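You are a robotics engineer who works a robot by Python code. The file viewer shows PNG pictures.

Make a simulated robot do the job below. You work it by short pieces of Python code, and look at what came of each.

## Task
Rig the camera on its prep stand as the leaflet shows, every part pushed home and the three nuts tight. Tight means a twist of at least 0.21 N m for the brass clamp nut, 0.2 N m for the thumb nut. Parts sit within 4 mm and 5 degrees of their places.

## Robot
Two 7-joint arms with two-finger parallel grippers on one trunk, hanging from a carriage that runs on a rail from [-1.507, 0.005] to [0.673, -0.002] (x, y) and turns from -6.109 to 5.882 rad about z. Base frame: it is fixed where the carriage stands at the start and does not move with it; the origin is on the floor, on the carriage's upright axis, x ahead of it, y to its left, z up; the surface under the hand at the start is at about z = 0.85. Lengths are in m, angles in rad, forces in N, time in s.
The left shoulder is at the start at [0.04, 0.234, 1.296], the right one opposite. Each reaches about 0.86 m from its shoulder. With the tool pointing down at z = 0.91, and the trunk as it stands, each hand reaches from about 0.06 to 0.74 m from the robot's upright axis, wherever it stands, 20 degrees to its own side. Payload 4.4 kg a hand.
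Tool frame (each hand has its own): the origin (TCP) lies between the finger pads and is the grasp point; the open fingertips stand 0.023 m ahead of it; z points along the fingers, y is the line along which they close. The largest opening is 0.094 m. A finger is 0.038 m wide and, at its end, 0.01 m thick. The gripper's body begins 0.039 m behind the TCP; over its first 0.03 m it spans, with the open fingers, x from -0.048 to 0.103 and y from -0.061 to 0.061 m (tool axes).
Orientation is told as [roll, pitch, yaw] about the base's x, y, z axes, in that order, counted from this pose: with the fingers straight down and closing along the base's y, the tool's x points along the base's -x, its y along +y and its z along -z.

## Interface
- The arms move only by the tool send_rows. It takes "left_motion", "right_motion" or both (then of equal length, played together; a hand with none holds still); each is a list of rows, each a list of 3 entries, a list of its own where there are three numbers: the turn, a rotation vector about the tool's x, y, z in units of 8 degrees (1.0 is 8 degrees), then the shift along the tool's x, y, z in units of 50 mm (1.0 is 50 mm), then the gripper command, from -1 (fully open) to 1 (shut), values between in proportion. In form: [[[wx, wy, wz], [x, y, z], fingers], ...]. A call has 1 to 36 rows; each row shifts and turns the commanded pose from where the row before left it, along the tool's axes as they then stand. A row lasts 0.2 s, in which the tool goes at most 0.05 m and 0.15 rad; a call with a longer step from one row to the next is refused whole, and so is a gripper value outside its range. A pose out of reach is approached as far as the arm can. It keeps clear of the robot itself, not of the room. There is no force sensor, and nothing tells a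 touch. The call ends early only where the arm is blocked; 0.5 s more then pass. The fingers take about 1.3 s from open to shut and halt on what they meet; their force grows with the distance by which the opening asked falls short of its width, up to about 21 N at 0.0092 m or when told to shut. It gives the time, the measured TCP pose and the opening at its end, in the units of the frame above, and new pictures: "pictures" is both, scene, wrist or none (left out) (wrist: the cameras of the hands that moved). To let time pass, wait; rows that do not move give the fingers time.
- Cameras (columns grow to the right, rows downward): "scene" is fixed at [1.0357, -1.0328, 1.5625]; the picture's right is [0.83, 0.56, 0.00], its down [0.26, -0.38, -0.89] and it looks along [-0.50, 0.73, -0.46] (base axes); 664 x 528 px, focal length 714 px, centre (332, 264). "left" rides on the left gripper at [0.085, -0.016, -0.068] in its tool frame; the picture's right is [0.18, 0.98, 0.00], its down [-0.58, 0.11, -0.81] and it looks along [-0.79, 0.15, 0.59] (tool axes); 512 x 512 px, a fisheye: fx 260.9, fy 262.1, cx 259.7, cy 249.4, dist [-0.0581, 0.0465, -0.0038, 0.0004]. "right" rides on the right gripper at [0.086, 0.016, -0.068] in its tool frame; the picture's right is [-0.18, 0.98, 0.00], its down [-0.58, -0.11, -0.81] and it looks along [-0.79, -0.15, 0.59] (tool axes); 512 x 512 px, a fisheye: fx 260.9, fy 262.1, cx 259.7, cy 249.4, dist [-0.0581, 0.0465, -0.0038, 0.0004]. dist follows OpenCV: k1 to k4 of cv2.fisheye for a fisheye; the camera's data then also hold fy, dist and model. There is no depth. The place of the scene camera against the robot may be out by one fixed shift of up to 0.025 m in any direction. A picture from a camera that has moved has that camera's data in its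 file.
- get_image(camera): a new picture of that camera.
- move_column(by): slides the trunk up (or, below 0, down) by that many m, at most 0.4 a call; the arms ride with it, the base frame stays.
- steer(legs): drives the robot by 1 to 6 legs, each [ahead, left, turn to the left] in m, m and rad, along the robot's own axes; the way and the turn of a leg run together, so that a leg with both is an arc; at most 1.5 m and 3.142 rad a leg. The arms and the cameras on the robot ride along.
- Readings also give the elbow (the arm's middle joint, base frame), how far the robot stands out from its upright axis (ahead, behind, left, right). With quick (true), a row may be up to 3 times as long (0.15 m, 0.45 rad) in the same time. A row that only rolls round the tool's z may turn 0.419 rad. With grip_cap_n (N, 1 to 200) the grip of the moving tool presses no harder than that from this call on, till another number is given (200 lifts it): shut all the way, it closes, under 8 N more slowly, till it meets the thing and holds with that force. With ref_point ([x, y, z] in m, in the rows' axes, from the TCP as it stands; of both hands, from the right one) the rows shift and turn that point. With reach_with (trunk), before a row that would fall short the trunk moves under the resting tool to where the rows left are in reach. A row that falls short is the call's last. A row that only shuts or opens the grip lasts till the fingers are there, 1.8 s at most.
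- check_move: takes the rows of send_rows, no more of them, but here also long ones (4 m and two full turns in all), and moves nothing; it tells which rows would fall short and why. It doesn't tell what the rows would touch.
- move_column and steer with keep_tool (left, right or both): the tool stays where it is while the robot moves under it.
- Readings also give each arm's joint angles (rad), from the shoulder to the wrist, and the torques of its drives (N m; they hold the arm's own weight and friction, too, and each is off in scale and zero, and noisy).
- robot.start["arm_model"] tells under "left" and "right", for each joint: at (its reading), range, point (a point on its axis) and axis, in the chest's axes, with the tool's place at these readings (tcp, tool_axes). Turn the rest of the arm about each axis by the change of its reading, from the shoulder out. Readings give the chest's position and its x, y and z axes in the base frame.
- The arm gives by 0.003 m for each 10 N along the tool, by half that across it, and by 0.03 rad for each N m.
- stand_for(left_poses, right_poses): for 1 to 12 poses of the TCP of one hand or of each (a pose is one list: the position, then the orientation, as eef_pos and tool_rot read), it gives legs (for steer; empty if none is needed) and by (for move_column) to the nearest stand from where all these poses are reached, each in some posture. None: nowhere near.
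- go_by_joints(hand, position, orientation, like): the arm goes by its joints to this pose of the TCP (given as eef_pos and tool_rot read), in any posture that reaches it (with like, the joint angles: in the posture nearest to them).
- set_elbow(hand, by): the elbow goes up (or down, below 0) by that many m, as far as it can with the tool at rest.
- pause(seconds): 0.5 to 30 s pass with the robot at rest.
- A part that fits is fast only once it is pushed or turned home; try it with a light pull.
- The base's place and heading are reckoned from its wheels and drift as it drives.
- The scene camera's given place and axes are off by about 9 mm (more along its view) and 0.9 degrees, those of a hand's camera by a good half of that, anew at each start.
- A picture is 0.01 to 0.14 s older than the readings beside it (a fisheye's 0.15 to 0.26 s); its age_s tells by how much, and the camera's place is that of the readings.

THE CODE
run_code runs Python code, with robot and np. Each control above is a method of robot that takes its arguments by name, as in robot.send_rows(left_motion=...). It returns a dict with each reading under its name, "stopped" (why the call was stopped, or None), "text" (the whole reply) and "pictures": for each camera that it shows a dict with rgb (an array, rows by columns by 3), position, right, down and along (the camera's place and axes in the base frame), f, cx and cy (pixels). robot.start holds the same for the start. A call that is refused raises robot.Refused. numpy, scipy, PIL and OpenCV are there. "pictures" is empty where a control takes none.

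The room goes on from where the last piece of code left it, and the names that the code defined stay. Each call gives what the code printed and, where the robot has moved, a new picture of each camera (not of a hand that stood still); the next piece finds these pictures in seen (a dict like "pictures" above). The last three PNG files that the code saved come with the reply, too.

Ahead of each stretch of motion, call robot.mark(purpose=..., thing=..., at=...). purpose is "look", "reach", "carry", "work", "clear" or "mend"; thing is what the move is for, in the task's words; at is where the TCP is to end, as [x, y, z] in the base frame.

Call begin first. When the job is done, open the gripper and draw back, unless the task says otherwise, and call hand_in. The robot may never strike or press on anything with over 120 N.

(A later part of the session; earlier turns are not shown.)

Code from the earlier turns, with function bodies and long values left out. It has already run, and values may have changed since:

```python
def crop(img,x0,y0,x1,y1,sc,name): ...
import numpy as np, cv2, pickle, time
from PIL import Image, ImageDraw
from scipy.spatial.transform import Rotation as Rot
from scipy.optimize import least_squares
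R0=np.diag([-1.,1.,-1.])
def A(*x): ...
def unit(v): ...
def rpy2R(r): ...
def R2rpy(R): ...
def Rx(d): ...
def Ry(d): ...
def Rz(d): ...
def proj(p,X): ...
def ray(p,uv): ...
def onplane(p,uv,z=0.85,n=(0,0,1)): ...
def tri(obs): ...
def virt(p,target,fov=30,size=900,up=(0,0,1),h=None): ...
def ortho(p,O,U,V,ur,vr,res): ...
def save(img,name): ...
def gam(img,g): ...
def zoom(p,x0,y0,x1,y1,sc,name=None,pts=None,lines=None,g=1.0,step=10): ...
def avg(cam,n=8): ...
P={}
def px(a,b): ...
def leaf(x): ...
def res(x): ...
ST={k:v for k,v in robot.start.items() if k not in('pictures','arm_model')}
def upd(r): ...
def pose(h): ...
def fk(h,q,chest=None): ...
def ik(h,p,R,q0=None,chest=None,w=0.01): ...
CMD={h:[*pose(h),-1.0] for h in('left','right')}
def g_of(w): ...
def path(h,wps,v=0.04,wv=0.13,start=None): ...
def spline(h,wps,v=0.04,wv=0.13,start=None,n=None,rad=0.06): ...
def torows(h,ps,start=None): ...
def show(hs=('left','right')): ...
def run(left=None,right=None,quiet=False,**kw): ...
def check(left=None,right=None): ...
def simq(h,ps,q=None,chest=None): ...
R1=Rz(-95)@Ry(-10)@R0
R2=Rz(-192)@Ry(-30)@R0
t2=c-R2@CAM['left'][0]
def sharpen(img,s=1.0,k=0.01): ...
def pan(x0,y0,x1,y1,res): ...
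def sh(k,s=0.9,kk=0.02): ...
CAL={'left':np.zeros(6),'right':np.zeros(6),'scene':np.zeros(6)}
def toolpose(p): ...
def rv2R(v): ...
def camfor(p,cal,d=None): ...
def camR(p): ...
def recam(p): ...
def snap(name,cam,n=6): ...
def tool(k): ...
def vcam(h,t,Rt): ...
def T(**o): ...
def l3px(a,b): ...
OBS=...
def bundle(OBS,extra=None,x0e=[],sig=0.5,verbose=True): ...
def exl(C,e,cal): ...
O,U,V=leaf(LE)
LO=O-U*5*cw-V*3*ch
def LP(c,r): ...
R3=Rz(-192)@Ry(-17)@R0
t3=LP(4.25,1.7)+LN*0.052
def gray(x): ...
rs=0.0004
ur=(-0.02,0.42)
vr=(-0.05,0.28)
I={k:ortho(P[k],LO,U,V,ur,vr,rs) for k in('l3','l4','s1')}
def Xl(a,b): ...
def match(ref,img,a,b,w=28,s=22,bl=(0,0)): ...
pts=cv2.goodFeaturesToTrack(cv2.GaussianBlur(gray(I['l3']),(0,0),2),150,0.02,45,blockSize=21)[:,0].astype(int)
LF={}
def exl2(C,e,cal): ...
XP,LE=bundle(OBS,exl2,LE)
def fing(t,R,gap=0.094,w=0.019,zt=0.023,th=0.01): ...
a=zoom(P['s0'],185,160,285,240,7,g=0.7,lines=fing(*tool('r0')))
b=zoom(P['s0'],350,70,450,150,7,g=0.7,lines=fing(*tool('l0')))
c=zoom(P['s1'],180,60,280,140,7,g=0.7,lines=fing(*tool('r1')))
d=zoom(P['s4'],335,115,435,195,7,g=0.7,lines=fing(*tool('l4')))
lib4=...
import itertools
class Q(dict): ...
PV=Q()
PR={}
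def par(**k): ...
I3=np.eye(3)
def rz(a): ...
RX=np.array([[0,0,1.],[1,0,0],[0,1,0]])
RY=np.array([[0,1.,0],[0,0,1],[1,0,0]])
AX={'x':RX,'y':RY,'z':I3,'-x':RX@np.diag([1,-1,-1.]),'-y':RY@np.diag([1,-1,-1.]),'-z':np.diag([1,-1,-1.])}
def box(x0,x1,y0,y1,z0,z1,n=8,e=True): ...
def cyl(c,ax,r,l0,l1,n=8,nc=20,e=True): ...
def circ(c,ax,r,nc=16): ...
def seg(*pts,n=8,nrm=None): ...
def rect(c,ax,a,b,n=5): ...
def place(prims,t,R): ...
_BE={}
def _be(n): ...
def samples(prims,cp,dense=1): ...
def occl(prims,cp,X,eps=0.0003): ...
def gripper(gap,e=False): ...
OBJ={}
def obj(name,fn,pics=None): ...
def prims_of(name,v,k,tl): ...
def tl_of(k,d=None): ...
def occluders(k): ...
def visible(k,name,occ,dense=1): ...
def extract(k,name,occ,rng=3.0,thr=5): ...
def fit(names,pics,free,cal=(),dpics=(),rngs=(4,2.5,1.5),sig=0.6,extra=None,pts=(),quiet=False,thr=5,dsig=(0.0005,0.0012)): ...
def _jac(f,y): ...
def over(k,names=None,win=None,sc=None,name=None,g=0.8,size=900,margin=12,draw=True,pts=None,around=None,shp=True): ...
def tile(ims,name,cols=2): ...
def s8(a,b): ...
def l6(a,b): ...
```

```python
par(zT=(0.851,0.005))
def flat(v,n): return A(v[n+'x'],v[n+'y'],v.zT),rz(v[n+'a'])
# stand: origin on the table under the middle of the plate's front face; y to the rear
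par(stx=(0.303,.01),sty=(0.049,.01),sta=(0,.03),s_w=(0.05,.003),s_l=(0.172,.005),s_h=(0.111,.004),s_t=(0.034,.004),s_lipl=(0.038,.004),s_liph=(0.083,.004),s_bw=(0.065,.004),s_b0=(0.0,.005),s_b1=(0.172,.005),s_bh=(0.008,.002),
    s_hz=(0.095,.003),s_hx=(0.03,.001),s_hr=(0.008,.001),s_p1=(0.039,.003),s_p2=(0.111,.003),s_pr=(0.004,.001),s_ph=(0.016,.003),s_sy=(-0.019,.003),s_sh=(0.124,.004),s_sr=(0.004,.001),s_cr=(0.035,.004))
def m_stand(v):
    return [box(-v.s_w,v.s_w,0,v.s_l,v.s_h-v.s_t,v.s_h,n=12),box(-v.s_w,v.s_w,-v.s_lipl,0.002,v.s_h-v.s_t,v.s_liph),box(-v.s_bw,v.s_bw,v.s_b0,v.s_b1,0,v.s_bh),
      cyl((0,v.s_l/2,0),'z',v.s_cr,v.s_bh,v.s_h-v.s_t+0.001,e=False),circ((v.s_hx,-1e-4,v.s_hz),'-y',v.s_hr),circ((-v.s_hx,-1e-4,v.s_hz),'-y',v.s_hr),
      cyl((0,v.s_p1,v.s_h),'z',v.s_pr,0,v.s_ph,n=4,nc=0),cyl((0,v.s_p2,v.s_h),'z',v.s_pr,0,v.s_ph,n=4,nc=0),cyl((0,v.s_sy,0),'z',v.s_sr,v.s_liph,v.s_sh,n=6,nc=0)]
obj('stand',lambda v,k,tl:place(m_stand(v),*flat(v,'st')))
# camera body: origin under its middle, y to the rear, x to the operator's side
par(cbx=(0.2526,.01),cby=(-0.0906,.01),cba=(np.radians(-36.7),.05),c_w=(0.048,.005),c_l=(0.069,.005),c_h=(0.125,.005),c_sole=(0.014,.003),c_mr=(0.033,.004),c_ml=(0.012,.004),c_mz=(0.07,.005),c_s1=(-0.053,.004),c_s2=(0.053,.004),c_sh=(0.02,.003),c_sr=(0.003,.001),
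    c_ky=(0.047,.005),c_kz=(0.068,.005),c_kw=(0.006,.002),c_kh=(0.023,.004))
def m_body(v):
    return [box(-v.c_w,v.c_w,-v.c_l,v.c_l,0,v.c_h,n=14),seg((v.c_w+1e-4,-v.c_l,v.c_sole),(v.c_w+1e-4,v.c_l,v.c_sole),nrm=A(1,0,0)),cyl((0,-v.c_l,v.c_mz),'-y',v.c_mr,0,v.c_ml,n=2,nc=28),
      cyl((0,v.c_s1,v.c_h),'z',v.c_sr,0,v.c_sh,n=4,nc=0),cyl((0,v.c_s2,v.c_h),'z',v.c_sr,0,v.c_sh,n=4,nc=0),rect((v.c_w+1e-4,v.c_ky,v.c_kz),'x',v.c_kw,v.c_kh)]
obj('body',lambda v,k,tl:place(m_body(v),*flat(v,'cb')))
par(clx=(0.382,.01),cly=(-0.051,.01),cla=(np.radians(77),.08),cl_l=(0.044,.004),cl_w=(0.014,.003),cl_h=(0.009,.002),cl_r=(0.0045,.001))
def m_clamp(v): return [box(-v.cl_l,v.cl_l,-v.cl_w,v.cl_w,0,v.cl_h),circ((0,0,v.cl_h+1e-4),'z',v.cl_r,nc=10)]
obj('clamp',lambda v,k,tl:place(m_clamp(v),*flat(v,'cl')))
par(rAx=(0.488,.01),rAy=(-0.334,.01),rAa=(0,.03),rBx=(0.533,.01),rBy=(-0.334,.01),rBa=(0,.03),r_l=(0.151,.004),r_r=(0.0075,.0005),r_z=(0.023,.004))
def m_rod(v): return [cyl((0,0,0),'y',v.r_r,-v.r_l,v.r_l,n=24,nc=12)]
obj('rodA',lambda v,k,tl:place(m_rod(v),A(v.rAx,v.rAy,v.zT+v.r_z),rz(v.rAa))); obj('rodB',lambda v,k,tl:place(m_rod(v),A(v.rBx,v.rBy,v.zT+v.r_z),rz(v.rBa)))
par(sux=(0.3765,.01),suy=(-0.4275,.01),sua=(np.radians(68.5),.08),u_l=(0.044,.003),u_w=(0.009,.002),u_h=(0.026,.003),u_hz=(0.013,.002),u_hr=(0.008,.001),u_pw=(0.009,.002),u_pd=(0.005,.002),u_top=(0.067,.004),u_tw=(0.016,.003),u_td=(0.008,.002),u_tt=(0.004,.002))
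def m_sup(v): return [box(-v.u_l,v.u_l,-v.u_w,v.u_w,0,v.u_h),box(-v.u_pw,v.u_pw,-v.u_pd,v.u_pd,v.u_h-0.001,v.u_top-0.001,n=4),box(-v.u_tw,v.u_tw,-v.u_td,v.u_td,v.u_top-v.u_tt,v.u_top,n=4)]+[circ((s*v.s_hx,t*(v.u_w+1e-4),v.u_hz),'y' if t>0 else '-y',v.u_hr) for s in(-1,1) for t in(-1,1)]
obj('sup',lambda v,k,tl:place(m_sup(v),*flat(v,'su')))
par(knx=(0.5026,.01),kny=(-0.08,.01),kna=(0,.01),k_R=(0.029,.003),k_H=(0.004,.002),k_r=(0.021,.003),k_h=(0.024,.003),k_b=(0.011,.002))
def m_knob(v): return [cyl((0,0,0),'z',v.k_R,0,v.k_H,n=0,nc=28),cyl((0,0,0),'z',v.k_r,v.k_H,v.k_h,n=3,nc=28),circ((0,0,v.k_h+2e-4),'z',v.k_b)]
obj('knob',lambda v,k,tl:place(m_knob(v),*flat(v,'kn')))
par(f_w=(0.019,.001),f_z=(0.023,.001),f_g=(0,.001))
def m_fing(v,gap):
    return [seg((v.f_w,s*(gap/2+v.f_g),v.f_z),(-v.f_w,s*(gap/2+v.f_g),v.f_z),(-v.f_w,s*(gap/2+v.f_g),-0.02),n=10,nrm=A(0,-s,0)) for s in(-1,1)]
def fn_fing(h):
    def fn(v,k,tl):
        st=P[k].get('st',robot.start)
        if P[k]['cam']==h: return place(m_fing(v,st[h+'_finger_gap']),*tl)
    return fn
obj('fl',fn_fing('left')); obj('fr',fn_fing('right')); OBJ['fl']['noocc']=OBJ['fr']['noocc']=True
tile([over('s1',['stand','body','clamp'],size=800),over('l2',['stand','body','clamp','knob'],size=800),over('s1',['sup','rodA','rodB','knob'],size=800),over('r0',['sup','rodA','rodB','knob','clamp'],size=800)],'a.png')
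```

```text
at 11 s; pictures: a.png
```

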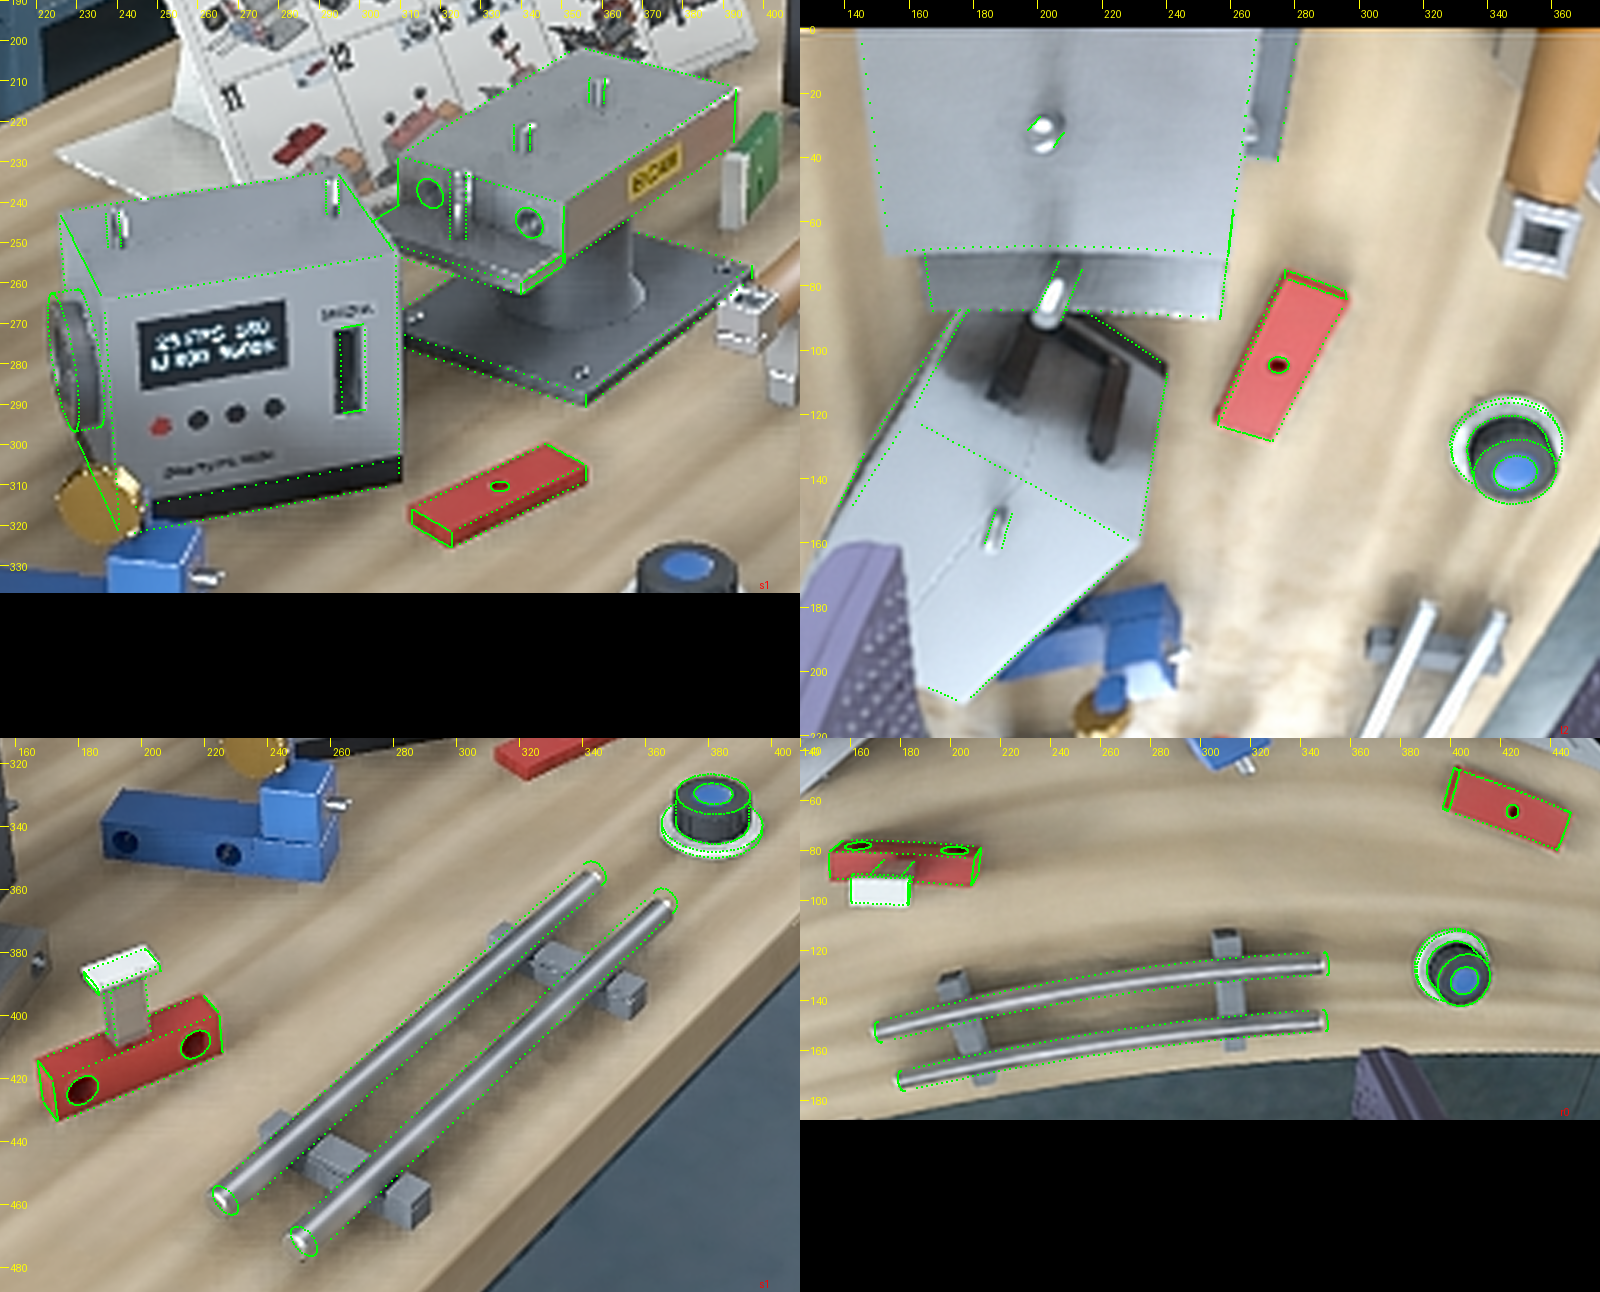

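```python
print(onplane(P['s1'],[(558,217),(280,518),(0,497),(60,518),(0,318),(222,211),(398,180)],0.851), onplane(P['r1'],[(139,168),(67,33),(330,127)],0.851),onplane(P['l1'],[(441.5,157.5),(494,78),(150,89)],0.851),onplane(P['l2'],[(8,105),(90,225),(448,27)],0.851))
save(np.concatenate([zoom(P['s1'],420,190,580,300,5,g=0.8),zoom(P['s1'],0,420,160,528,5,g=0.8)],0),'a.png')
```

```text
[[ 0.5919  0.6465  0.851 ]
 [ 0.6013 -0.5113  0.851 ]
 [ 0.264  -0.6934  0.851 ]
 [ 0.3619 -0.6717  0.851 ]
 [-0.1439 -0.4193  0.851 ]
 [-0.133   0.2048  0.851 ]
 [ 0.1335  0.6472  0.851 ]] [[ 0.5963 -0.6859  0.851 ]
 [ 0.1869 -0.6927  0.851 ]
 [ 0.5807 -0.1828  0.851 ]] [[ 0.5914  0.6535  0.851 ]
 [ 0.2871  0.6615  0.851 ]
 [ 0.5849 -0.1886  0.851 ]] [[-0.1191 -0.0155  0.851 ]
 [-0.1223 -0.4655  0.851 ]
 [ 0.582   0.1392  0.851 ]]
at 11 s; pictures: a.png
```

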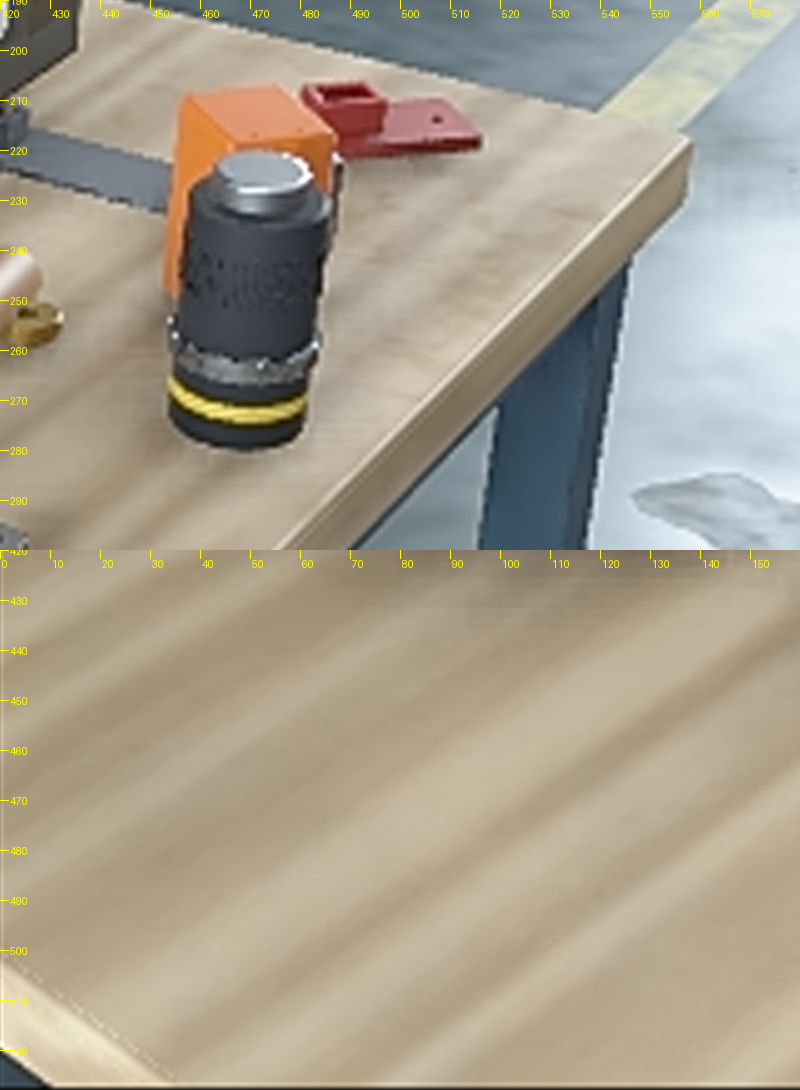

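```python
par(tbx=(0.232,.02),tby=(-0.015,.02),tba=(0,.03),t_w=(0.352,.02),t_l=(0.67,.02))
def fn_table(v,k,tl):
    w,l=v.t_w,v.t_l; L=[]
    if k in('r0','r1','l0','l1','l2'): L.append(seg((w,-l,0),(w,l,0),n=60))
    if k in('s1','l0','l1','l4'): L.append(seg((0.0 if k!='l4' else -0.2,l,0),(w,l,0),n=24))
    if k in('l2',): L.append(seg((-w,-0.45,0),(-w,0.1,0),n=30))
    if k in('s1',): L.append(seg((-w,-0.2,0),(-w,0.2,0),n=30))
    return place(L,*flat(v,'tb'))
obj('table',fn_table)
par(lex=(0.5254,.01),ley=(0.248,.01),lea=(0,.01),l_r=(0.029,.003),l_h=(0.102,.005),l_mr=(0.02,.003),l_H=(0.114,.005),l_y0=(0.014,.004),l_y1=(0.021,.004))
def m_lens(v): return [cyl((0,0,0),'z',v.l_r,0,v.l_h,n=10,nc=24),cyl((0,0,0),'z',v.l_mr,v.l_h-0.001,v.l_H,n=2,nc=24)]
obj('lens',lambda v,k,tl:place(m_lens(v),*flat(v,'le')))
par(r_r=(0.006,.001),s_hr=(0.007,.001),u_hr=(0.007,.001))
PAIR={'s0':('l0','r0'),'s1':('l1','r1'),'s3':('l3',),'s4':('l4',)}
def fn_sf(v,k,tl):
    if k not in PAIR: return []
    L=[]
    for kk in PAIR[k]:
        t,R=tool(kk); g=0.047+v.f_g; lc=R.T@(P[k]['position']-t); s=-np.sign(lc[1]); sx=-np.sign(lc[0])
        L+=place([seg((sx*v.f_w,s*g,-0.005),(sx*v.f_w,s*g,v.f_z),(-sx*v.f_w*0.8,s*g,v.f_z),n=5),seg((-sx*v.f_w,-s*g,-0.02),(-sx*v.f_w,-s*g,v.f_z-0.003),n=8)],t,R)
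    return L
obj('sf',fn_sf); OBJ['sf']['noocc']=True
for n in('stand','body','clamp','rodA','rodB','sup','knob','lens'): OBJ[n]['pics']=lambda k:k not in('s0','s3','s4')
OBJ['stand']['pics']=lambda k:k not in('s0','s3','s4','l3','l4')
FP=[('l2',(1,-1),(157.3,161.2)),('l2',(-1,-1),(166,221)),('l2',(1,1),(375,195.3)),('l2',(-1,1),(343,243.8)),('r1',(1,-1),(164.5,187.5)),('r1',(-1,-1),(190.5,234)),('r1',(1,1),(363.8,159.5)),('r1',(-1,1),(357.3,215))]
FPTS=[(k,(lambda v,tl,s=s:tl[0]+tl[1]@A(s[0]*v.f_w,s[1]*(0.047+v.f_g),v.f_z)),np.array(uv),0.8) for k,s,uv in FP]
par(**{f'L{i}':(LE[i],s) for i,s in enumerate((.02,.02,3,3,.003,.003,.005))})
LFa={k:(np.array([o['l3'] for o in LF.values() if k in o]),np.array([o[k] for o in LF.values() if k in o])) for k in('l4','s1')}
PN=['nut1','hsock','brass','flag1','flag2','flag3']
for n in PN: par(**{f'P{n}{i}':(XP[n][i],.02) for i in range(3)})
PPTS=[(k,(lambda v,tl,n=n:A(*[v[f'P{n}{i}'] for i in range(3)])),np.array(uv),0.5) for n in PN for k,uv in OBS[n].items()]
def exleaf(C,v,TL):
    e=[v[f'L{i}'] for i in range(7)]; O,U_,V_=leaf(e); n=np.cross(V_,U_); r=[exl(C,e,None)*0.4]
    for k,(a,b) in LFa.items():
        x=(proj(C[k],onplane(C['l3'],a,O@n,n))-b).ravel(); r.append(np.sign(x)*np.sqrt(np.log1p((x/0.5)**2))*0.5/0.5)
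    return np.concatenate(r)
exleaf.pics=['l3','l4','s1']
t0=time.time()
HP=['l0','l1','l2','l3','l4','r0','r1']
s=fit(['stand','body','clamp','rodA','rodB','sup','knob','lens','table'],['s1']+HP,['*'],cal=('left','right','scene'),dpics=HP,rngs=(3.5,2.5),extra=exleaf,pts=FPTS+PPTS); print(time.time()-t0)
tile([over(k,['sf'],size=500,g=0.7) for k in PAIR]+[over('l2',['fl'],size=500),over('r1',['fr'],size=500,g=0.6)],'a.png',3)
```

```text
zT=849.3(1.0) stx=304.7(0.4) sty=48.3(0.4) sta=-0.7(2.2) s_w=49.9(0.2) s_l=171.9(0.5) s_h=111.9(0.4) s_t=34.5(0.5) s_lipl=35.7(0.4) s_liph=85.8(0.5) s_bw=65.3(0.3) s_b0=1.9(0.6) s_b1=170.4(1.0) s_bh=8.2(0.5) s_hz=94.7(0.6) s_hx=30.0(0.3) s_hr=7.1(0.4) s_p1=40.6(0.6) s_p2=113.8(1.2) s_pr=3.4(0.2) s_ph=16.0(3.0) s_sy=-16.5(0.6) s_sh=124.0(4.0) s_sr=3.5(0.2) s_cr=35.0(4.0) cbx=254.2(0.5) cby=-89.3(0.4) cba=-633.9(2.9) c_w=47.8(0.2) c_l=70.3(0.2) c_h=125.2(0.4) c_sole=15.6(0.5) c_mr=29.7(0.6) c_ml=12.2(0.4) c_mz=67.0(0.7) c_s1=-52.0(0.6) c_s2=53.3(0.6) c_sh=20.0(3.0) c_sr=2.1(0.2) c_ky=43.6(0.4) c_kz=66.9(0.6) c_kw=6.3(0.3) c_kh=22.7(0.5) clx=383.2(0.4) cly=-50.2(0.3) cla=1315.6(4.4) cl_l=43.9(0.1) cl_w=14.7(0.1) cl_h=9.3(0.3) cl_r=3.6(0.2) rAx=489.7(0.7) rAy=-333.0(0.7) rAa=-6.3(1.8) rBx=534.7(0.7) rBy=-333.4(0.7) rBa=-7.0(1.8) r_l=149.9(0.4) r_r=2.5(0.1) r_z=23.0(0.3) sux=378.8(0.8) suy=-425.1(0.7) sua=1203.4(4.8) u_l=44.1(0.2) u_w=9.9(0.2) u_h=24.5(0.4) u_hz=12.8(0.4) u_hr=7.3(0.2) u_pw=9.1(0.3) u_pd=4.7(0.5) u_top=68.1(0.6) u_tw=16.2(0.2) u_td=7.5(0.3) u_tt=4.6(0.9) knx=503.5(0.5) kny=-78.8(0.4) kna=0.0(10.0) k_R=29.2(0.1) k_H=4.8(0.3) k_r=21.7(0.1) k_h=22.4(0.3) k_b=11.0(0.2) f_w=18.6(0.2) f_z=21.0(0.9) f_g=0.9(0.3) tbx=234.5(0.7) tby=-5.5(9.5) tba=-6.9(1.4) t_w=349.0(0.7) t_l=658.0(9.5) lex=524.9(0.5) ley=246.9(0.6) lea=0.0(10.0) l_r=29.0(0.2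) l_h=102.3(0.5) l_mr=20.1(0.2) l_H=114.9(0.4) l_y0=14.0(4.0) l_y1=21.0(4.0) L0=207.1(0.8) L1=498.0(1.1) L2=78883.3(120.4) L3=29979.9(93.2) L4=81.1(0.3) L5=87.8(0.4) L6=859.4(1.0) Pnut10=497.4(0.6) Pnut11=77.6(0.6) Pnut12=862.0(1.2) Phsock0=450.8(0.5) Phsock1=63.9(0.5) Phsock2=929.9(1.1) Pbrass0=416.3(0.8) Pbrass1=260.8(1.2) Pbrass2=862.4(1.7) Pflag10=17.4(1.4) Pflag11=-43.4(1.0) Pflag12=851.4(1.4) Pflag20=-44.2(1.6) Pflag21=-63.4(1.1) Pflag22=876.9(1.4) Pflag30=22.7(1.4) Pflag31=-202.5(1.1) Pflag32=850.5(1.4)
left [ -4.1  -2.1   5.1 -10.4   3.4  -3.1] +- [0.4 0.3 0.8 1.1 1.4 0.8]
right [ 0.9 -2.3 -6.3  1.4 -5.4 -7.2] +- [0.6 0.4 0.9 1.6 1.7 1.2]
scene [ 0.2  6.5 13.7 -1.6  3.6 -0.1] +- [2.1 1.8 1.7 0.8 1.2 0.9]
l0 [ 0.6  0.4 -0.6 -0.  -0.2 -0.7]; l1 [ 0.5 -0.2 -0.2 -1.6 -0.5 -0.1]; l2 [ 1.   0.7  0.1 -1.1 -2.  -0.3]; l3 [ 1.1  0.4 -1.9  3.6 -3.4  5.4]; l4 [-1.7 -0.1  2.9 -1.8  1.9 -4.3]; r0 [-0.3 -0.7 -0.  -0.4 -0.3 -0.9]; r1 [-0.3 -0.   0.1 -0.2  0.6  0.9]; n {'s1': 870, 'l0': 394, 'l1': 411, 'l2': 535, 'l3': 0, 'l4': 7, 'r0': 436, 'r1': 474} rms 0.58
58.121565103530884
at 11 s; pictures: a.png
```

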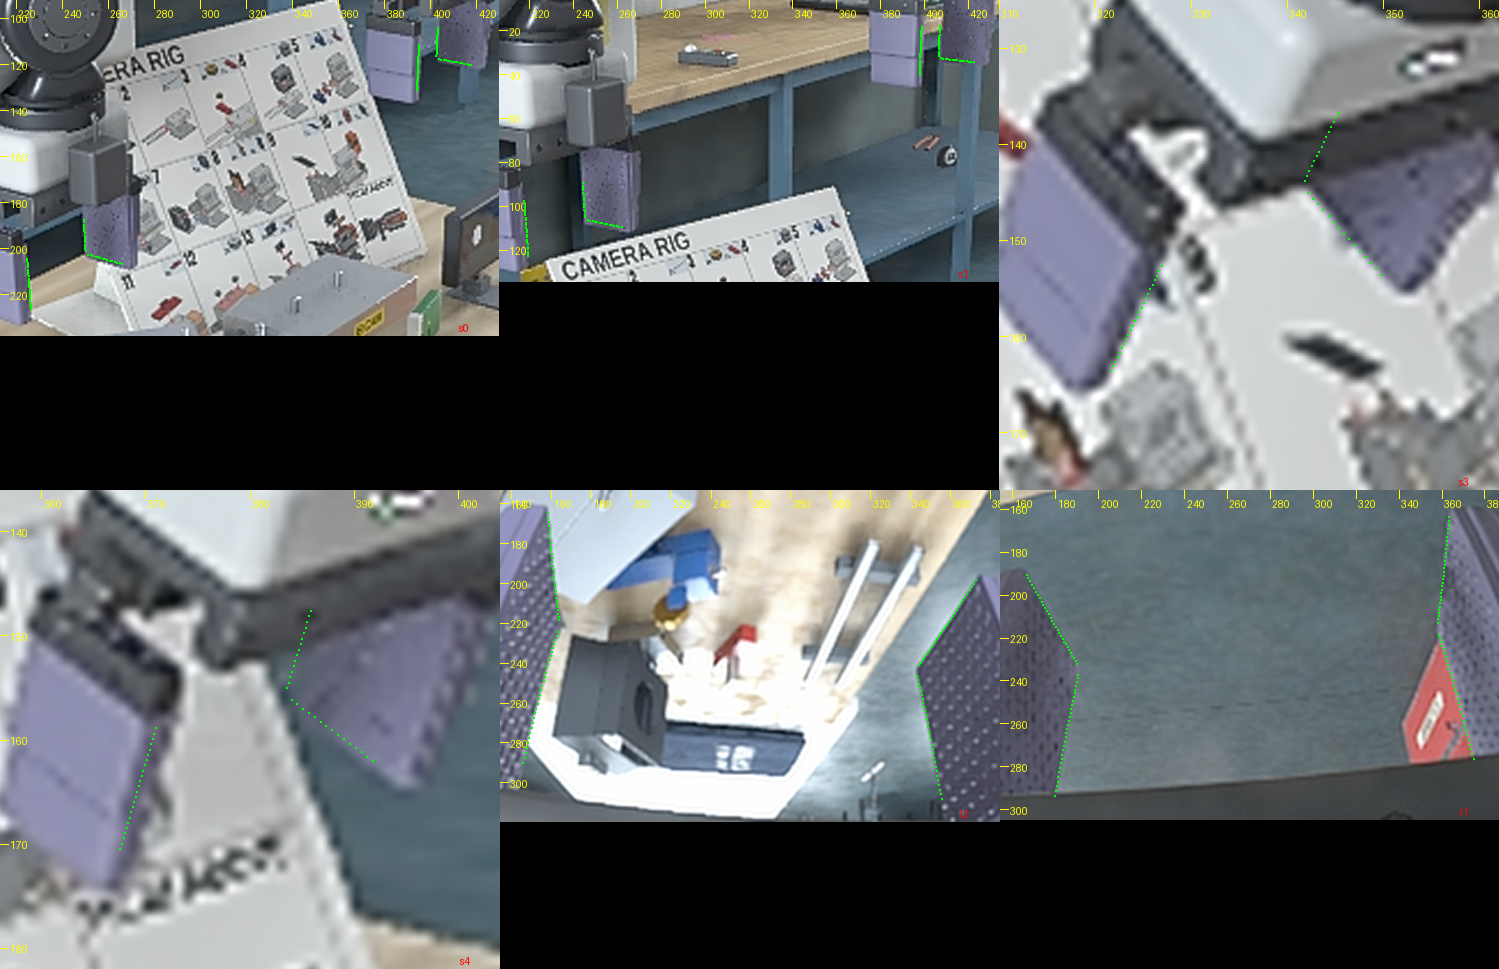

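```python
par(r_r=(0.006,.00002))
for h in('left','right'): par(**{h+'_f':(0,.01),h+'_cx':(0,2),h+'_cy':(0,2),h+'_k':(0,.01),h+'_a':(0,.003)})
def intr(c,v,h):
    c=dict(c); b=robot.start['pictures'][h]; c['f']=b['f']*(1+v[h+'_f']); c['fy']=b['fy']*(1+v[h+'_f']+v[h+'_a']); c['cx']=b['cx']+v[h+'_cx']; c['cy']=b['cy']+v[h+'_cy']; c['dist']=b['dist']+A(v[h+'_k'],0,0,0); return c
a,b=LFa['l4']
def test(fre):
    def f(x):
        v=Q(PV); v.update(zip(fre,x[15:]))
        c3=intr(camfor(P['l3'],CAL['left'],x[:6]),v,'left'); c4=intr(camfor(P['l4'],CAL['left'],x[6:12]),v,'left')
        e=[PV[f'L{i}'] for i in range(7)]; e[0]+=x[12]; e[2]+=x[13]*57; e[3]+=x[14]*57; O,U_,V_=leaf(e); n=np.cross(V_,U_)
        return np.concatenate([(proj(c4,onplane(c3,a,O@n,n))-b).ravel()/0.3,x[:12]/np.tile(A(.0005,.0005,.0005,.0012,.0012,.0012),2),x[12:15]/A(.003,.01,.01),[x[15+i]/PR[n][1] for i,n in enumerate(fre)]])
    s=least_squares(f,np.zeros(15+len(fre)),loss='soft_l1',x_scale='jac'); print(round(s.cost,1),np.round(s.x*1000,1),np.median(np.abs(s.fun[:len(a)*2]))*0.3); return s
s=test([]); s2=test(['left_f']); s3=test(['left_f','left_cx','left_cy','left_k','left_a'])
im=Image.fromarray(zoom(P['l4'],100,0,512,340,3.5,step=20)); d=ImageDraw.Draw(im)
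for (u,v_),r in zip(b,s.fun[:len(a)*2].reshape(-1,2)*0.3): d.line([((u-100)*3.5,v_*3.5),((u-100)*3.5+r[0]*40,v_*3.5+r[1]*40)],fill=(255,0,0),width=2); d.ellipse([(u-100)*3.5-3,v_*3.5-3,(u-100)*3.5+3,v_*3.5+3],fill=(0,255,0))
im.save('a.png')
for k in('l2','l3','l4'):
    p=P[k]; t,R=p['tool']; tf,Rf,_,_=fk('left',p['st']['left_joint angles'],(np.array(p['st']['chest position']),np.eye(3)))
    print(k,'cmd-tool',np.round((p['cmd'][0]-t)*1000,1),np.round(Rot.from_matrix(p['cmd'][1]@R.T).as_rotvec()*1000,1),'fk-tool',np.round((tf-t)*1000,1),np.round(Rot.from_matrix(Rf@R.T).as_rotvec()*1000,1))
```

```text
32.0 [  0.7  -0.1  -1.6   0.4  -5.3   1.1  -0.6   0.1   2.3  -1.9   2.  -13.5  -0.6  -6.7   2.1] 0.06704117178031765
31.9 [  0.8  -0.1  -1.6   0.5  -5.7   1.1  -0.7   0.1   2.4  -2.3   1.9 -12.1  -0.8  -6.1   2.    1.4] 0.06845652812359049
29.9 [    0.9    -0.1    -1.4     0.2    -5.4     1.     -0.7     0.1     2.2    -1.      1.4    -9.4    -1.1    -4.4    -5.2    -1.6   151.8 -1302.9     2.4
    -5.4] 0.08383897421234111
Traceback (most recent call last):
  File "code20", line 20, in <module>
    print(k,'cmd-tool',np.round((p['cmd'][0]-t)*1000,1),np.round(Rot.from_matrix(p['cmd'][1]@R.T).as_rotvec()*1000,1),'fk-tool',np.round((tf-t)*1000,1),np.round(Rot.from_matrix(Rf@R.T).as_rotvec()*1000,1))
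                                 ~^^^^^^^
KeyError: 'cmd'
at 11 s; pictures: a.png
```

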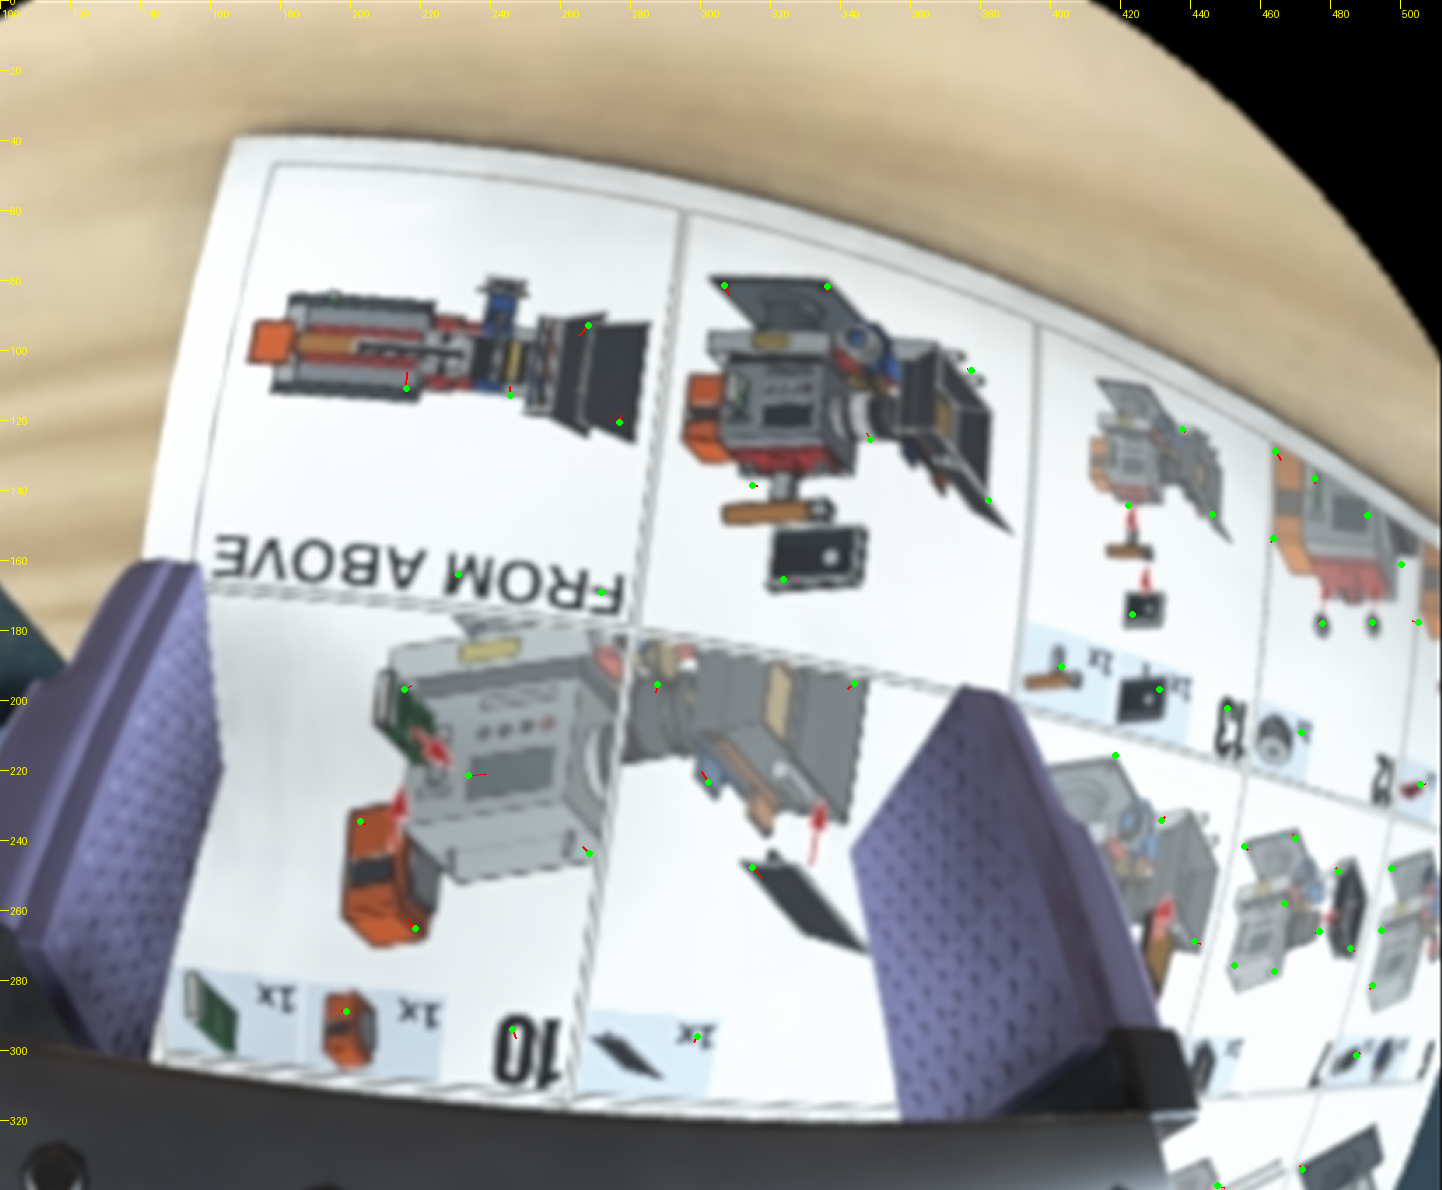

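```python
P['l2']['cmd']=[A(0.36,0.06,1.14),R1]; P['l3']['cmd']=[t2,R2]; P['l4']['cmd']=[t3,R3]
def cmp(k):
    p=P[k]; h=p['cam']; t,R=p['tool']; tf,Rf,_,ax=fk(h,p['st'][h+'_joint angles'],(np.array(p['st']['chest position']),np.array(p['st']['chest axes']).T))
    t2_=np.array(p['st'][h+'_eef_pos']); Rb=rpy2R(p['st'][h+'_tool_rot'])
    f=lambda a,B:(np.round((a-t)*1000,1).tolist(),np.round(Rot.from_matrix(B@R.T).as_rotvec()*1000,1).tolist())
    print(k,'cmd',f(*p['cmd'][:2]) if 'cmd' in p else None,'fk',f(tf,Rf),'eef',f(t2_,Rb),'d',np.round(p.get('d',0)*1000,1))
for k in HP: cmp(k)
r=robot.get_image(camera='left'); print(r.keys(), r['pictures']['left']['position'],P['l4']['nom'][0])
```

```text
l0 cmd None fk ([0.9, 0.4, -2.1], [-0.5, 1.1, 3.2]) eef ([-0.4, -0.7, 0.4], [-0.0, 0.0, 0.0]) d [ 0.6  0.4 -0.6 -0.  -0.2 -0.7]
l1 cmd None fk ([-0.1, -0.4, -0.4], [-1.8, 2.3, 2.5]) eef ([-0.2, 0.2, 0.0], [-1.5, -0.2, 0.9]) d [ 0.5 -0.2 -0.2 -1.6 -0.5 -0.1]
l2 cmd ([-0.6, -0.1, -0.5], [0.2, -0.6, -3.5]) fk ([-1.0, -0.3, 0.9], [-1.7, -0.1, -1.1]) eef ([0.1, 0.0, 0.2], [2.0, 2.2, 2.0]) d [ 1.   0.7  0.1 -1.1 -2.  -0.3]
l3 cmd ([0.4, 0.1, -1.5], [5.6, -2.7, 3.6]) fk ([-0.4, -0.7, -2.0], [1.2, -1.0, 0.8]) eef ([-0.8, 0.5, 0.8], [1.5, -1.4, 0.9]) d [ 1.1  0.4 -1.9  3.6 -3.4  5.4]
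l4 cmd ([-0.5, 1.7, -0.0], [2.2, -7.0, 4.4]) fk ([-1.5, -0.6, -1.0], [-0.9, -0.7, 2.0]) eef ([-0.4, -0.6, -0.4], [1.4, -1.5, 0.8]) d [-1.7 -0.1  2.9 -1.8  1.9 -4.3]
r0 cmd None fk ([0.9, 0.1, -1.3], [-0.0, 0.5, 1.9]) eef ([-0.7, 0.8, -0.2], [-0.0, 0.0, 0.0]) d [-0.3 -0.7 -0.  -0.4 -0.3 -0.9]
r1 cmd None fk ([-0.7, -0.3, -0.8], [-0.8, 1.8, 0.6]) eef ([-0.2, -0.0, -0.5], [-0.6, -0.9, -0.4]) d [-0.3 -0.   0.1 -0.2  0.6  0.9]
dict_keys(['stopped', 'text', 'taken', 'pictures']) [0.2906 0.4278 1.0272] [0.2906 0.4278 1.0272]
at 11 s; pictures: none, as the robot has not moved
```

```python
for h in('left','right'):
    for s_ in('_f','_cx','_cy','_k','_a'): PV.pop(h+s_); PR.pop(h+s_)
def fn_sf(v,k,tl):
    if k not in PAIR: return []
    L=[]
    for kk in PAIR[k]:
        t,R=P[kk]['tool']; g=0.047+v.f_g; lc=R.T@(P[k]['position']-t); s=-np.sign(lc[1]); sx=-np.sign(lc[0])
        L+=place([seg((sx*v.f_w,s*g,0.005),(sx*v.f_w,s*g,v.f_z),(-sx*v.f_w*0.8,s*g,v.f_z),n=3),seg((-sx*v.f_w,-s*g,-0.02),(-sx*v.f_w,-s*g,v.f_z-0.003),n=3)],t,R)
    return L
obj('sf',fn_sf); OBJ['sf']['noocc']=True
OBJ['table']['pics']=lambda k:k in HP+['s1']
t0=time.time()
s=fit(['stand','body','clamp','rodA','rodB','sup','knob','lens','table','sf'],['s0','s1','s3','s4']+HP,['*'],cal=('left','right','scene'),dpics=HP,rngs=(2.5,2),extra=exleaf,pts=FPTS+PPTS,dsig=(0.001,0.004)); print(time.time()-t0)
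print('ff gear',T(s1=(236,314.5),r0=(302,18)),T(s1=(236,314.5),l2=(219.5,214),r1=(288,15)))
print('nut2',onplane(P['l2'],(107.7,45.3),0.862),onplane(P['l3'],(476,66),0.862))
```

```text
zT=850.2(1.0) stx=305.3(0.5) sty=48.8(0.6) sta=-1.1(2.2) s_w=49.9(0.2) s_l=171.4(0.6) s_h=111.7(0.4) s_t=34.6(0.6) s_lipl=35.5(0.4) s_liph=86.1(0.5) s_bw=65.5(0.3) s_b0=1.5(0.6) s_b1=169.5(1.0) s_bh=8.3(0.5) s_hz=94.1(0.7) s_hx=30.0(0.3) s_hr=7.2(0.4) s_p1=40.1(0.5) s_p2=112.9(1.1) s_pr=3.6(0.2) s_ph=16.0(3.0) s_sy=-17.0(0.7) s_sh=124.0(4.0) s_sr=3.5(0.3) s_cr=35.0(4.0) cbx=255.3(0.5) cby=-89.1(0.5) cba=-632.2(2.9) c_w=47.6(0.2) c_l=70.3(0.2) c_h=124.9(0.4) c_sole=15.4(0.6) c_mr=29.7(0.6) c_ml=12.4(0.4) c_mz=66.8(0.8) c_s1=-52.3(0.6) c_s2=52.9(0.6) c_sh=20.0(3.0) c_sr=2.1(0.3) c_ky=43.3(0.4) c_kz=66.7(0.6) c_kw=6.3(0.4) c_kh=22.7(0.6) clx=383.9(0.5) cly=-49.6(0.5) cla=1314.0(4.4) cl_l=43.9(0.2) cl_w=14.8(0.1) cl_h=9.4(0.3) cl_r=3.6(0.2) rAx=492.4(0.7) rAy=-333.0(0.6) rAa=-6.6(2.0) rBx=537.1(0.7) rBy=-333.2(0.6) rBa=-7.2(2.0) r_l=147.2(0.3) r_r=6.0(0.0) r_z=24.3(0.3) sux=379.9(0.7) suy=-423.8(0.7) sua=1206.1(5.0) u_l=44.1(0.2) u_w=10.0(0.2) u_h=24.3(0.4) u_hz=12.5(0.4) u_hr=7.3(0.2) u_pw=9.1(0.3) u_pd=4.8(0.5) u_top=67.7(0.6) u_tw=16.2(0.2) u_td=7.6(0.3) u_tt=4.3(0.9) knx=504.1(0.6) kny=-78.0(0.5) kna=0.0(10.0) k_R=29.2(0.1) k_H=5.2(0.3) k_r=21.6(0.1) k_h=22.6(0.3) k_b=11.0(0.2) f_w=18.6(0.2) f_z=21.7(0.8) f_g=0.8(0.3) tbx=236.2(0.8) tby=-16.0(14.0) tba=-6.5(1.3) t_w=347.9(0.7) t_l=667.9(14.0) lex=525.0(0.5) ley=247.0(0.8) lea=0.0(10.0) l_r=28.8(0.2) l_h=102.8(0.6) l_mr=20.1(0.2) l_H=115.3(0.5) l_y0=14.0(4.0) l_y1=21.0(4.0) L0=206.5(1.0) L1=497.7(1.3) L2=79044.4(140.6) L3=30139.8(128.5) L4=81.0(0.3) L5=87.8(0.4) L6=859.6(1.1) Pnut10=497.8(0.7) Pnut11=78.2(0.7) Pnut12=863.2(1.3) Phsock0=451.2(0.6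) Phsock1=64.5(0.6) Phsock2=930.8(1.2) Pbrass0=416.8(0.8) Pbrass1=260.4(1.3) Pbrass2=863.8(1.8) Pflag10=18.4(1.4) Pflag11=-43.8(1.1) Pflag12=851.2(1.5) Pflag20=-43.4(1.5) Pflag21=-63.8(1.1) Pflag22=876.5(1.5) Pflag30=24.0(1.4) Pflag31=-202.9(1.2) Pflag32=850.6(1.4)
left [-4.1 -2.2  5.7 -9.5  4.1 -3. ] +- [0.5 0.3 0.9 2.  2.1 1.7]
right [ 0.9 -2.6 -5.3 -0.7 -2.6 -5.1] +- [0.6 0.5 0.9 2.9 2.7 2.3]
scene [ 2.1  9.9 17.3 -3.9  1.6 -2.8] +- [2.  1.3 1.5 0.8 1.  1. ]
l0 [ 1.1  1.  -0.2 -0.4 -2.  -1.3]; l1 [ 1.1  0.2  0.  -1.7 -1.8 -0.5]; l2 [ 1.4  1.3  0.7 -3.9 -3.4  0.7]; l3 [ 0.7  0.7 -1.2  3.6 -5.4 11.1]; l4 [-2.5 -0.7  3.8  0.9  2.6 -3.2]; r0 [-0.3 -0.4  0.7 -1.7 -0.9 -0.6]; r1 [-0.1 -0.1  0.3 -1.   1.9  0.5]; n {'s0': 17, 's1': 899, 's3': 8, 's4': 9, 'l0': 396, 'l1': 420, 'l2': 538, 'l3': 0, 'l4': 7, 'r0': 429, 'r1': 476} rms 0.51
46.999295711517334
ff gear (array([ 0.3118, -0.2464,  0.9254]), array([ 0.3, -0.1, -0.2, -0.1])) (array([ 0.3123, -0.2485,  0.9271]), array([-0.3, -0.3,  0.3, -0.3, -0. ,  0. ]))
nut2 [0.1528 0.0508 0.862 ] [0.1549 0.0545 0.862 ]
at 11 s; pictures: none, as the robot has not moved
```

```python
def RT(yaw,tilt=0,roll=0): return Rz(yaw)@Ry(-tilt)@Rx(roll)@R0
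TILT=12
def bodygrips(t,a,up=0.0,out=0.004):
    R=rz(a); d=np.degrees(a); zt=PV.c_h+0.003
    g={}
    for h,sy,s,yaw in(('left',PV.c_s2,1,d-90),('right',PV.c_s1,-1,d+90)):
        Rt=RT(yaw,TILT)
        tip=t+R@A(0,sy+s*out,zt+0.019*np.sin(np.radians(TILT))+up)
        g[h]=(tip-Rt@A(0,0,0.023),Rt)
    return g
tb,_=flat(PV,'cb')
G0=bodygrips(tb,PV.cba); GH=bodygrips(tb,PV.cba,up=0.06,out=0.02); print(G0,GH)
qr,e=ik('right',*GH['right'],q0=[1.2,0.6,-1.6,2.1,1.2,-1.4,0.0]); print(qr,e,fk('right',qr)[2][3])
for nm,g in dict(grip=G0,aside=bodygrips(A(0.165,-0.1,0.85),0),high=bodygrips(A(0.305,0.125,0.99),0)).items():
    q,e=ik('right',*g['right'],q0=qr); ql,el=ik('left',*g['left'],q0=[1.2,0.6,-1.6,2.1,1.2,-1.4,0.0]); print(nm,q,round(e,4),ql,round(el,4))
print(robot.stand_for(left_poses=[[*map(float,G0['left'][0]),*map(float,R2rpy(G0['left'][1]))]],right_poses=[[*map(float,G0['right'][0]),*map(float,R2rpy(G0['right'][1]))]])['text'])
```

```text
{'left': (array([ 0.2917, -0.0393,  1.0046]), array([[ 0.578 ,  0.8067, -0.1229],
       [ 0.7891, -0.591 , -0.1677],
       [-0.2079,  0.    , -0.9781]])), 'right': (array([ 0.2192, -0.1383,  1.0046]), array([[-0.578 , -0.8067,  0.1229],
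       [-0.7891,  0.591 ,  0.1677],
       [-0.2079,  0.    , -0.9781]]))} {'left': (array([ 0.3012, -0.0264,  1.0646]), array([[ 0.578 ,  0.8067, -0.1229],
       [ 0.7891, -0.591 , -0.1677],
       [-0.2079,  0.    , -0.9781]])), 'right': (array([ 0.2097, -0.1512,  1.0646]), array([[-0.578 , -0.8067,  0.1229],
       [-0.7891,  0.591 ,  0.1677],
       [-0.2079,  0.    , -0.9781]]))}
[ 0.7128  0.8677 -1.6979  2.4833  0.4832 -1.4008  0.734 ] 0.043371403720342504 [ 0.2107 -0.5007  1.242 ]
grip [ 0.6535  0.8177 -1.7297  2.3461  0.3975 -1.3149  0.7251] 0.0 [ 1.0136  0.2653 -1.8488  1.8891  1.0094 -1.1929 -0.4632] 0.0001
aside [ 0.7543  0.8873 -1.9573  2.4107  0.4022 -1.1851  0.1923] 0.0001 [ 0.72    0.265  -1.8627  2.1503  0.5328 -1.459   0.4045] 0.0002
high [ 1.0418  0.227  -1.5386  2.112   1.0242 -1.5491  0.256 ] 0.0002 [ 1.1355  1.0237 -1.6375  2.4444  1.1128 -1.2615 -0.1225] 0.0001
legs: []
by: 0.0
at 11 s; pictures: scene
```

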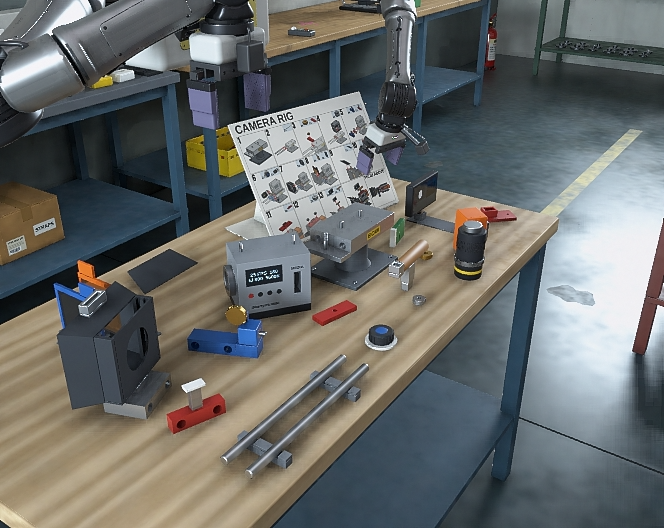

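```python
def fl(x): return [float(a) for a in x]
def mark(purpose,thing,at): robot.mark(purpose=purpose,thing=thing,at=fl(at))
def gj(h,t,R,like=None):
    kw={} if like is None else dict(like=fl(like))
    r=robot.go_by_joints(hand=h,position=fl(t),orientation=fl(R2rpy(R)),**kw); upd(r); CMD[h]=[np.array(t,float),R,CMD[h][2]]
    if r['stopped']: print('STOPPED',r['stopped'])
    print('t',ST['clock'],'chest',ST['chest position']); show((h,)); return r
thr=A(0.245,-0.175,1.075); Rr=G0['right'][1]
qr,e=ik('right',thr,Rr,q0=[0.8,0.8,-1.7,2.4,0.6,-1.4,0.7]); print(qr,e)
mark('reach','camera body',G0['right'][0])
gj('right',thr,Rr,like=qr)
snap('r2','right')
thl=GH['left'][0]+A(0.01,0.01,0.005)
psl=spline('left',[(A(0.25,0.36,1.10),RT(-178,15),-1),(A(0.32,0.12,1.10),RT(-140,12),-1),(thl,G0['left'][1],-1)],v=0.045)
check(left=psl)
```

```text
[ 0.8297  0.9608 -1.6946  2.4833  0.6032 -1.3193  0.6715] 0.016066285083529246
t 15.7 chest [-0.0003, -0.0006, 1.4456]
right pos [ 0.2441 -0.1749  1.0749] err mm [-0.9  0.1 -0.1] deg [ 0.04 -0.1  -0.1 ] gap 0.0941 
   q [0.805, 0.97, -1.674, 2.501, 0.588, -1.335, 0.667] tau [9.78, 6.65, 4.55, 5.22, 0.0, 0.14, -0.05] elbow [0.2075, -0.5275, 1.2808]
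every row is in reach
at 16 s; pictures: scene, right
```

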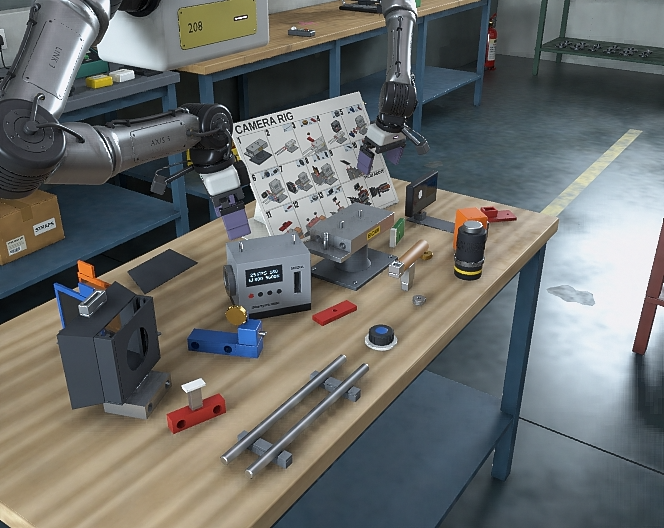

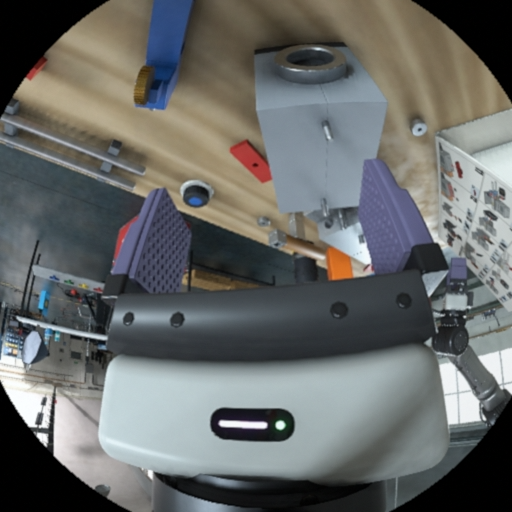

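```python
snap('s5','scene',8)
mark('reach','camera body',G0['left'][0])
GH=bodygrips(tb,PV.cba,up=0.035,out=0.012)
psl=spline('left',[(A(0.25,0.37,1.09),RT(-180,15),-1),(A(0.32,0.10,1.09),RT(-138,12),-1),(GH['left'][0],GH['left'][1],-1)],v=0.045)
psr=spline('right',[(GH['right'][0],Rr,-1)],n=len(psl))
check(left=psl,right=psr)
```

```text
every row is in reach
at 16 s; pictures: scene
```

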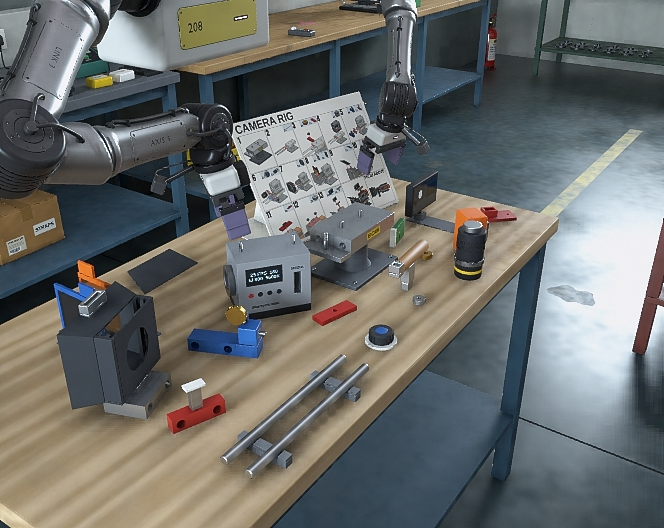

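```python
run(left=psl,right=psr)
snap('l5','left'); snap('r3','right'); snap('s6','scene',8)
tile([over('l5',['body','stand'],size=800),over('r3',['body'],size=800),over('r2',['body','clamp','knob'],size=800),over('s6',['body'],size=800,margin=40)],'a.png')
```

```text
t 18.7 chest [-0.0003, -0.0002, 1.4455]
left pos [ 0.3002 -0.0331  1.0386] err mm [ 3.8 -0.3 -1. ] deg [-0.01  0.14  0.09] gap 0.0941 
   q [1.025, 0.297, -1.768, 1.951, 1.047, -1.274, -0.48] tau [16.14, -0.51, 10.3, 3.65, -0.05, 0.46, -0.08] elbow [0.3495, 0.3113, 1.2529]
right pos [ 0.2139 -0.1451  1.0388] err mm [-0.6 -0.4 -0.8] deg [ 0.09 -0.13  0.07] gap 0.0941 
   q [0.689, 0.855, -1.723, 2.45, 0.428, -1.379, 0.742] tau [9.21, 5.56, 3.95, 5.71, -0.04, 0.18, 0.04] elbow [0.2107, -0.4984, 1.2357]
at 19 s; pictures: scene, right, left, a.png
```

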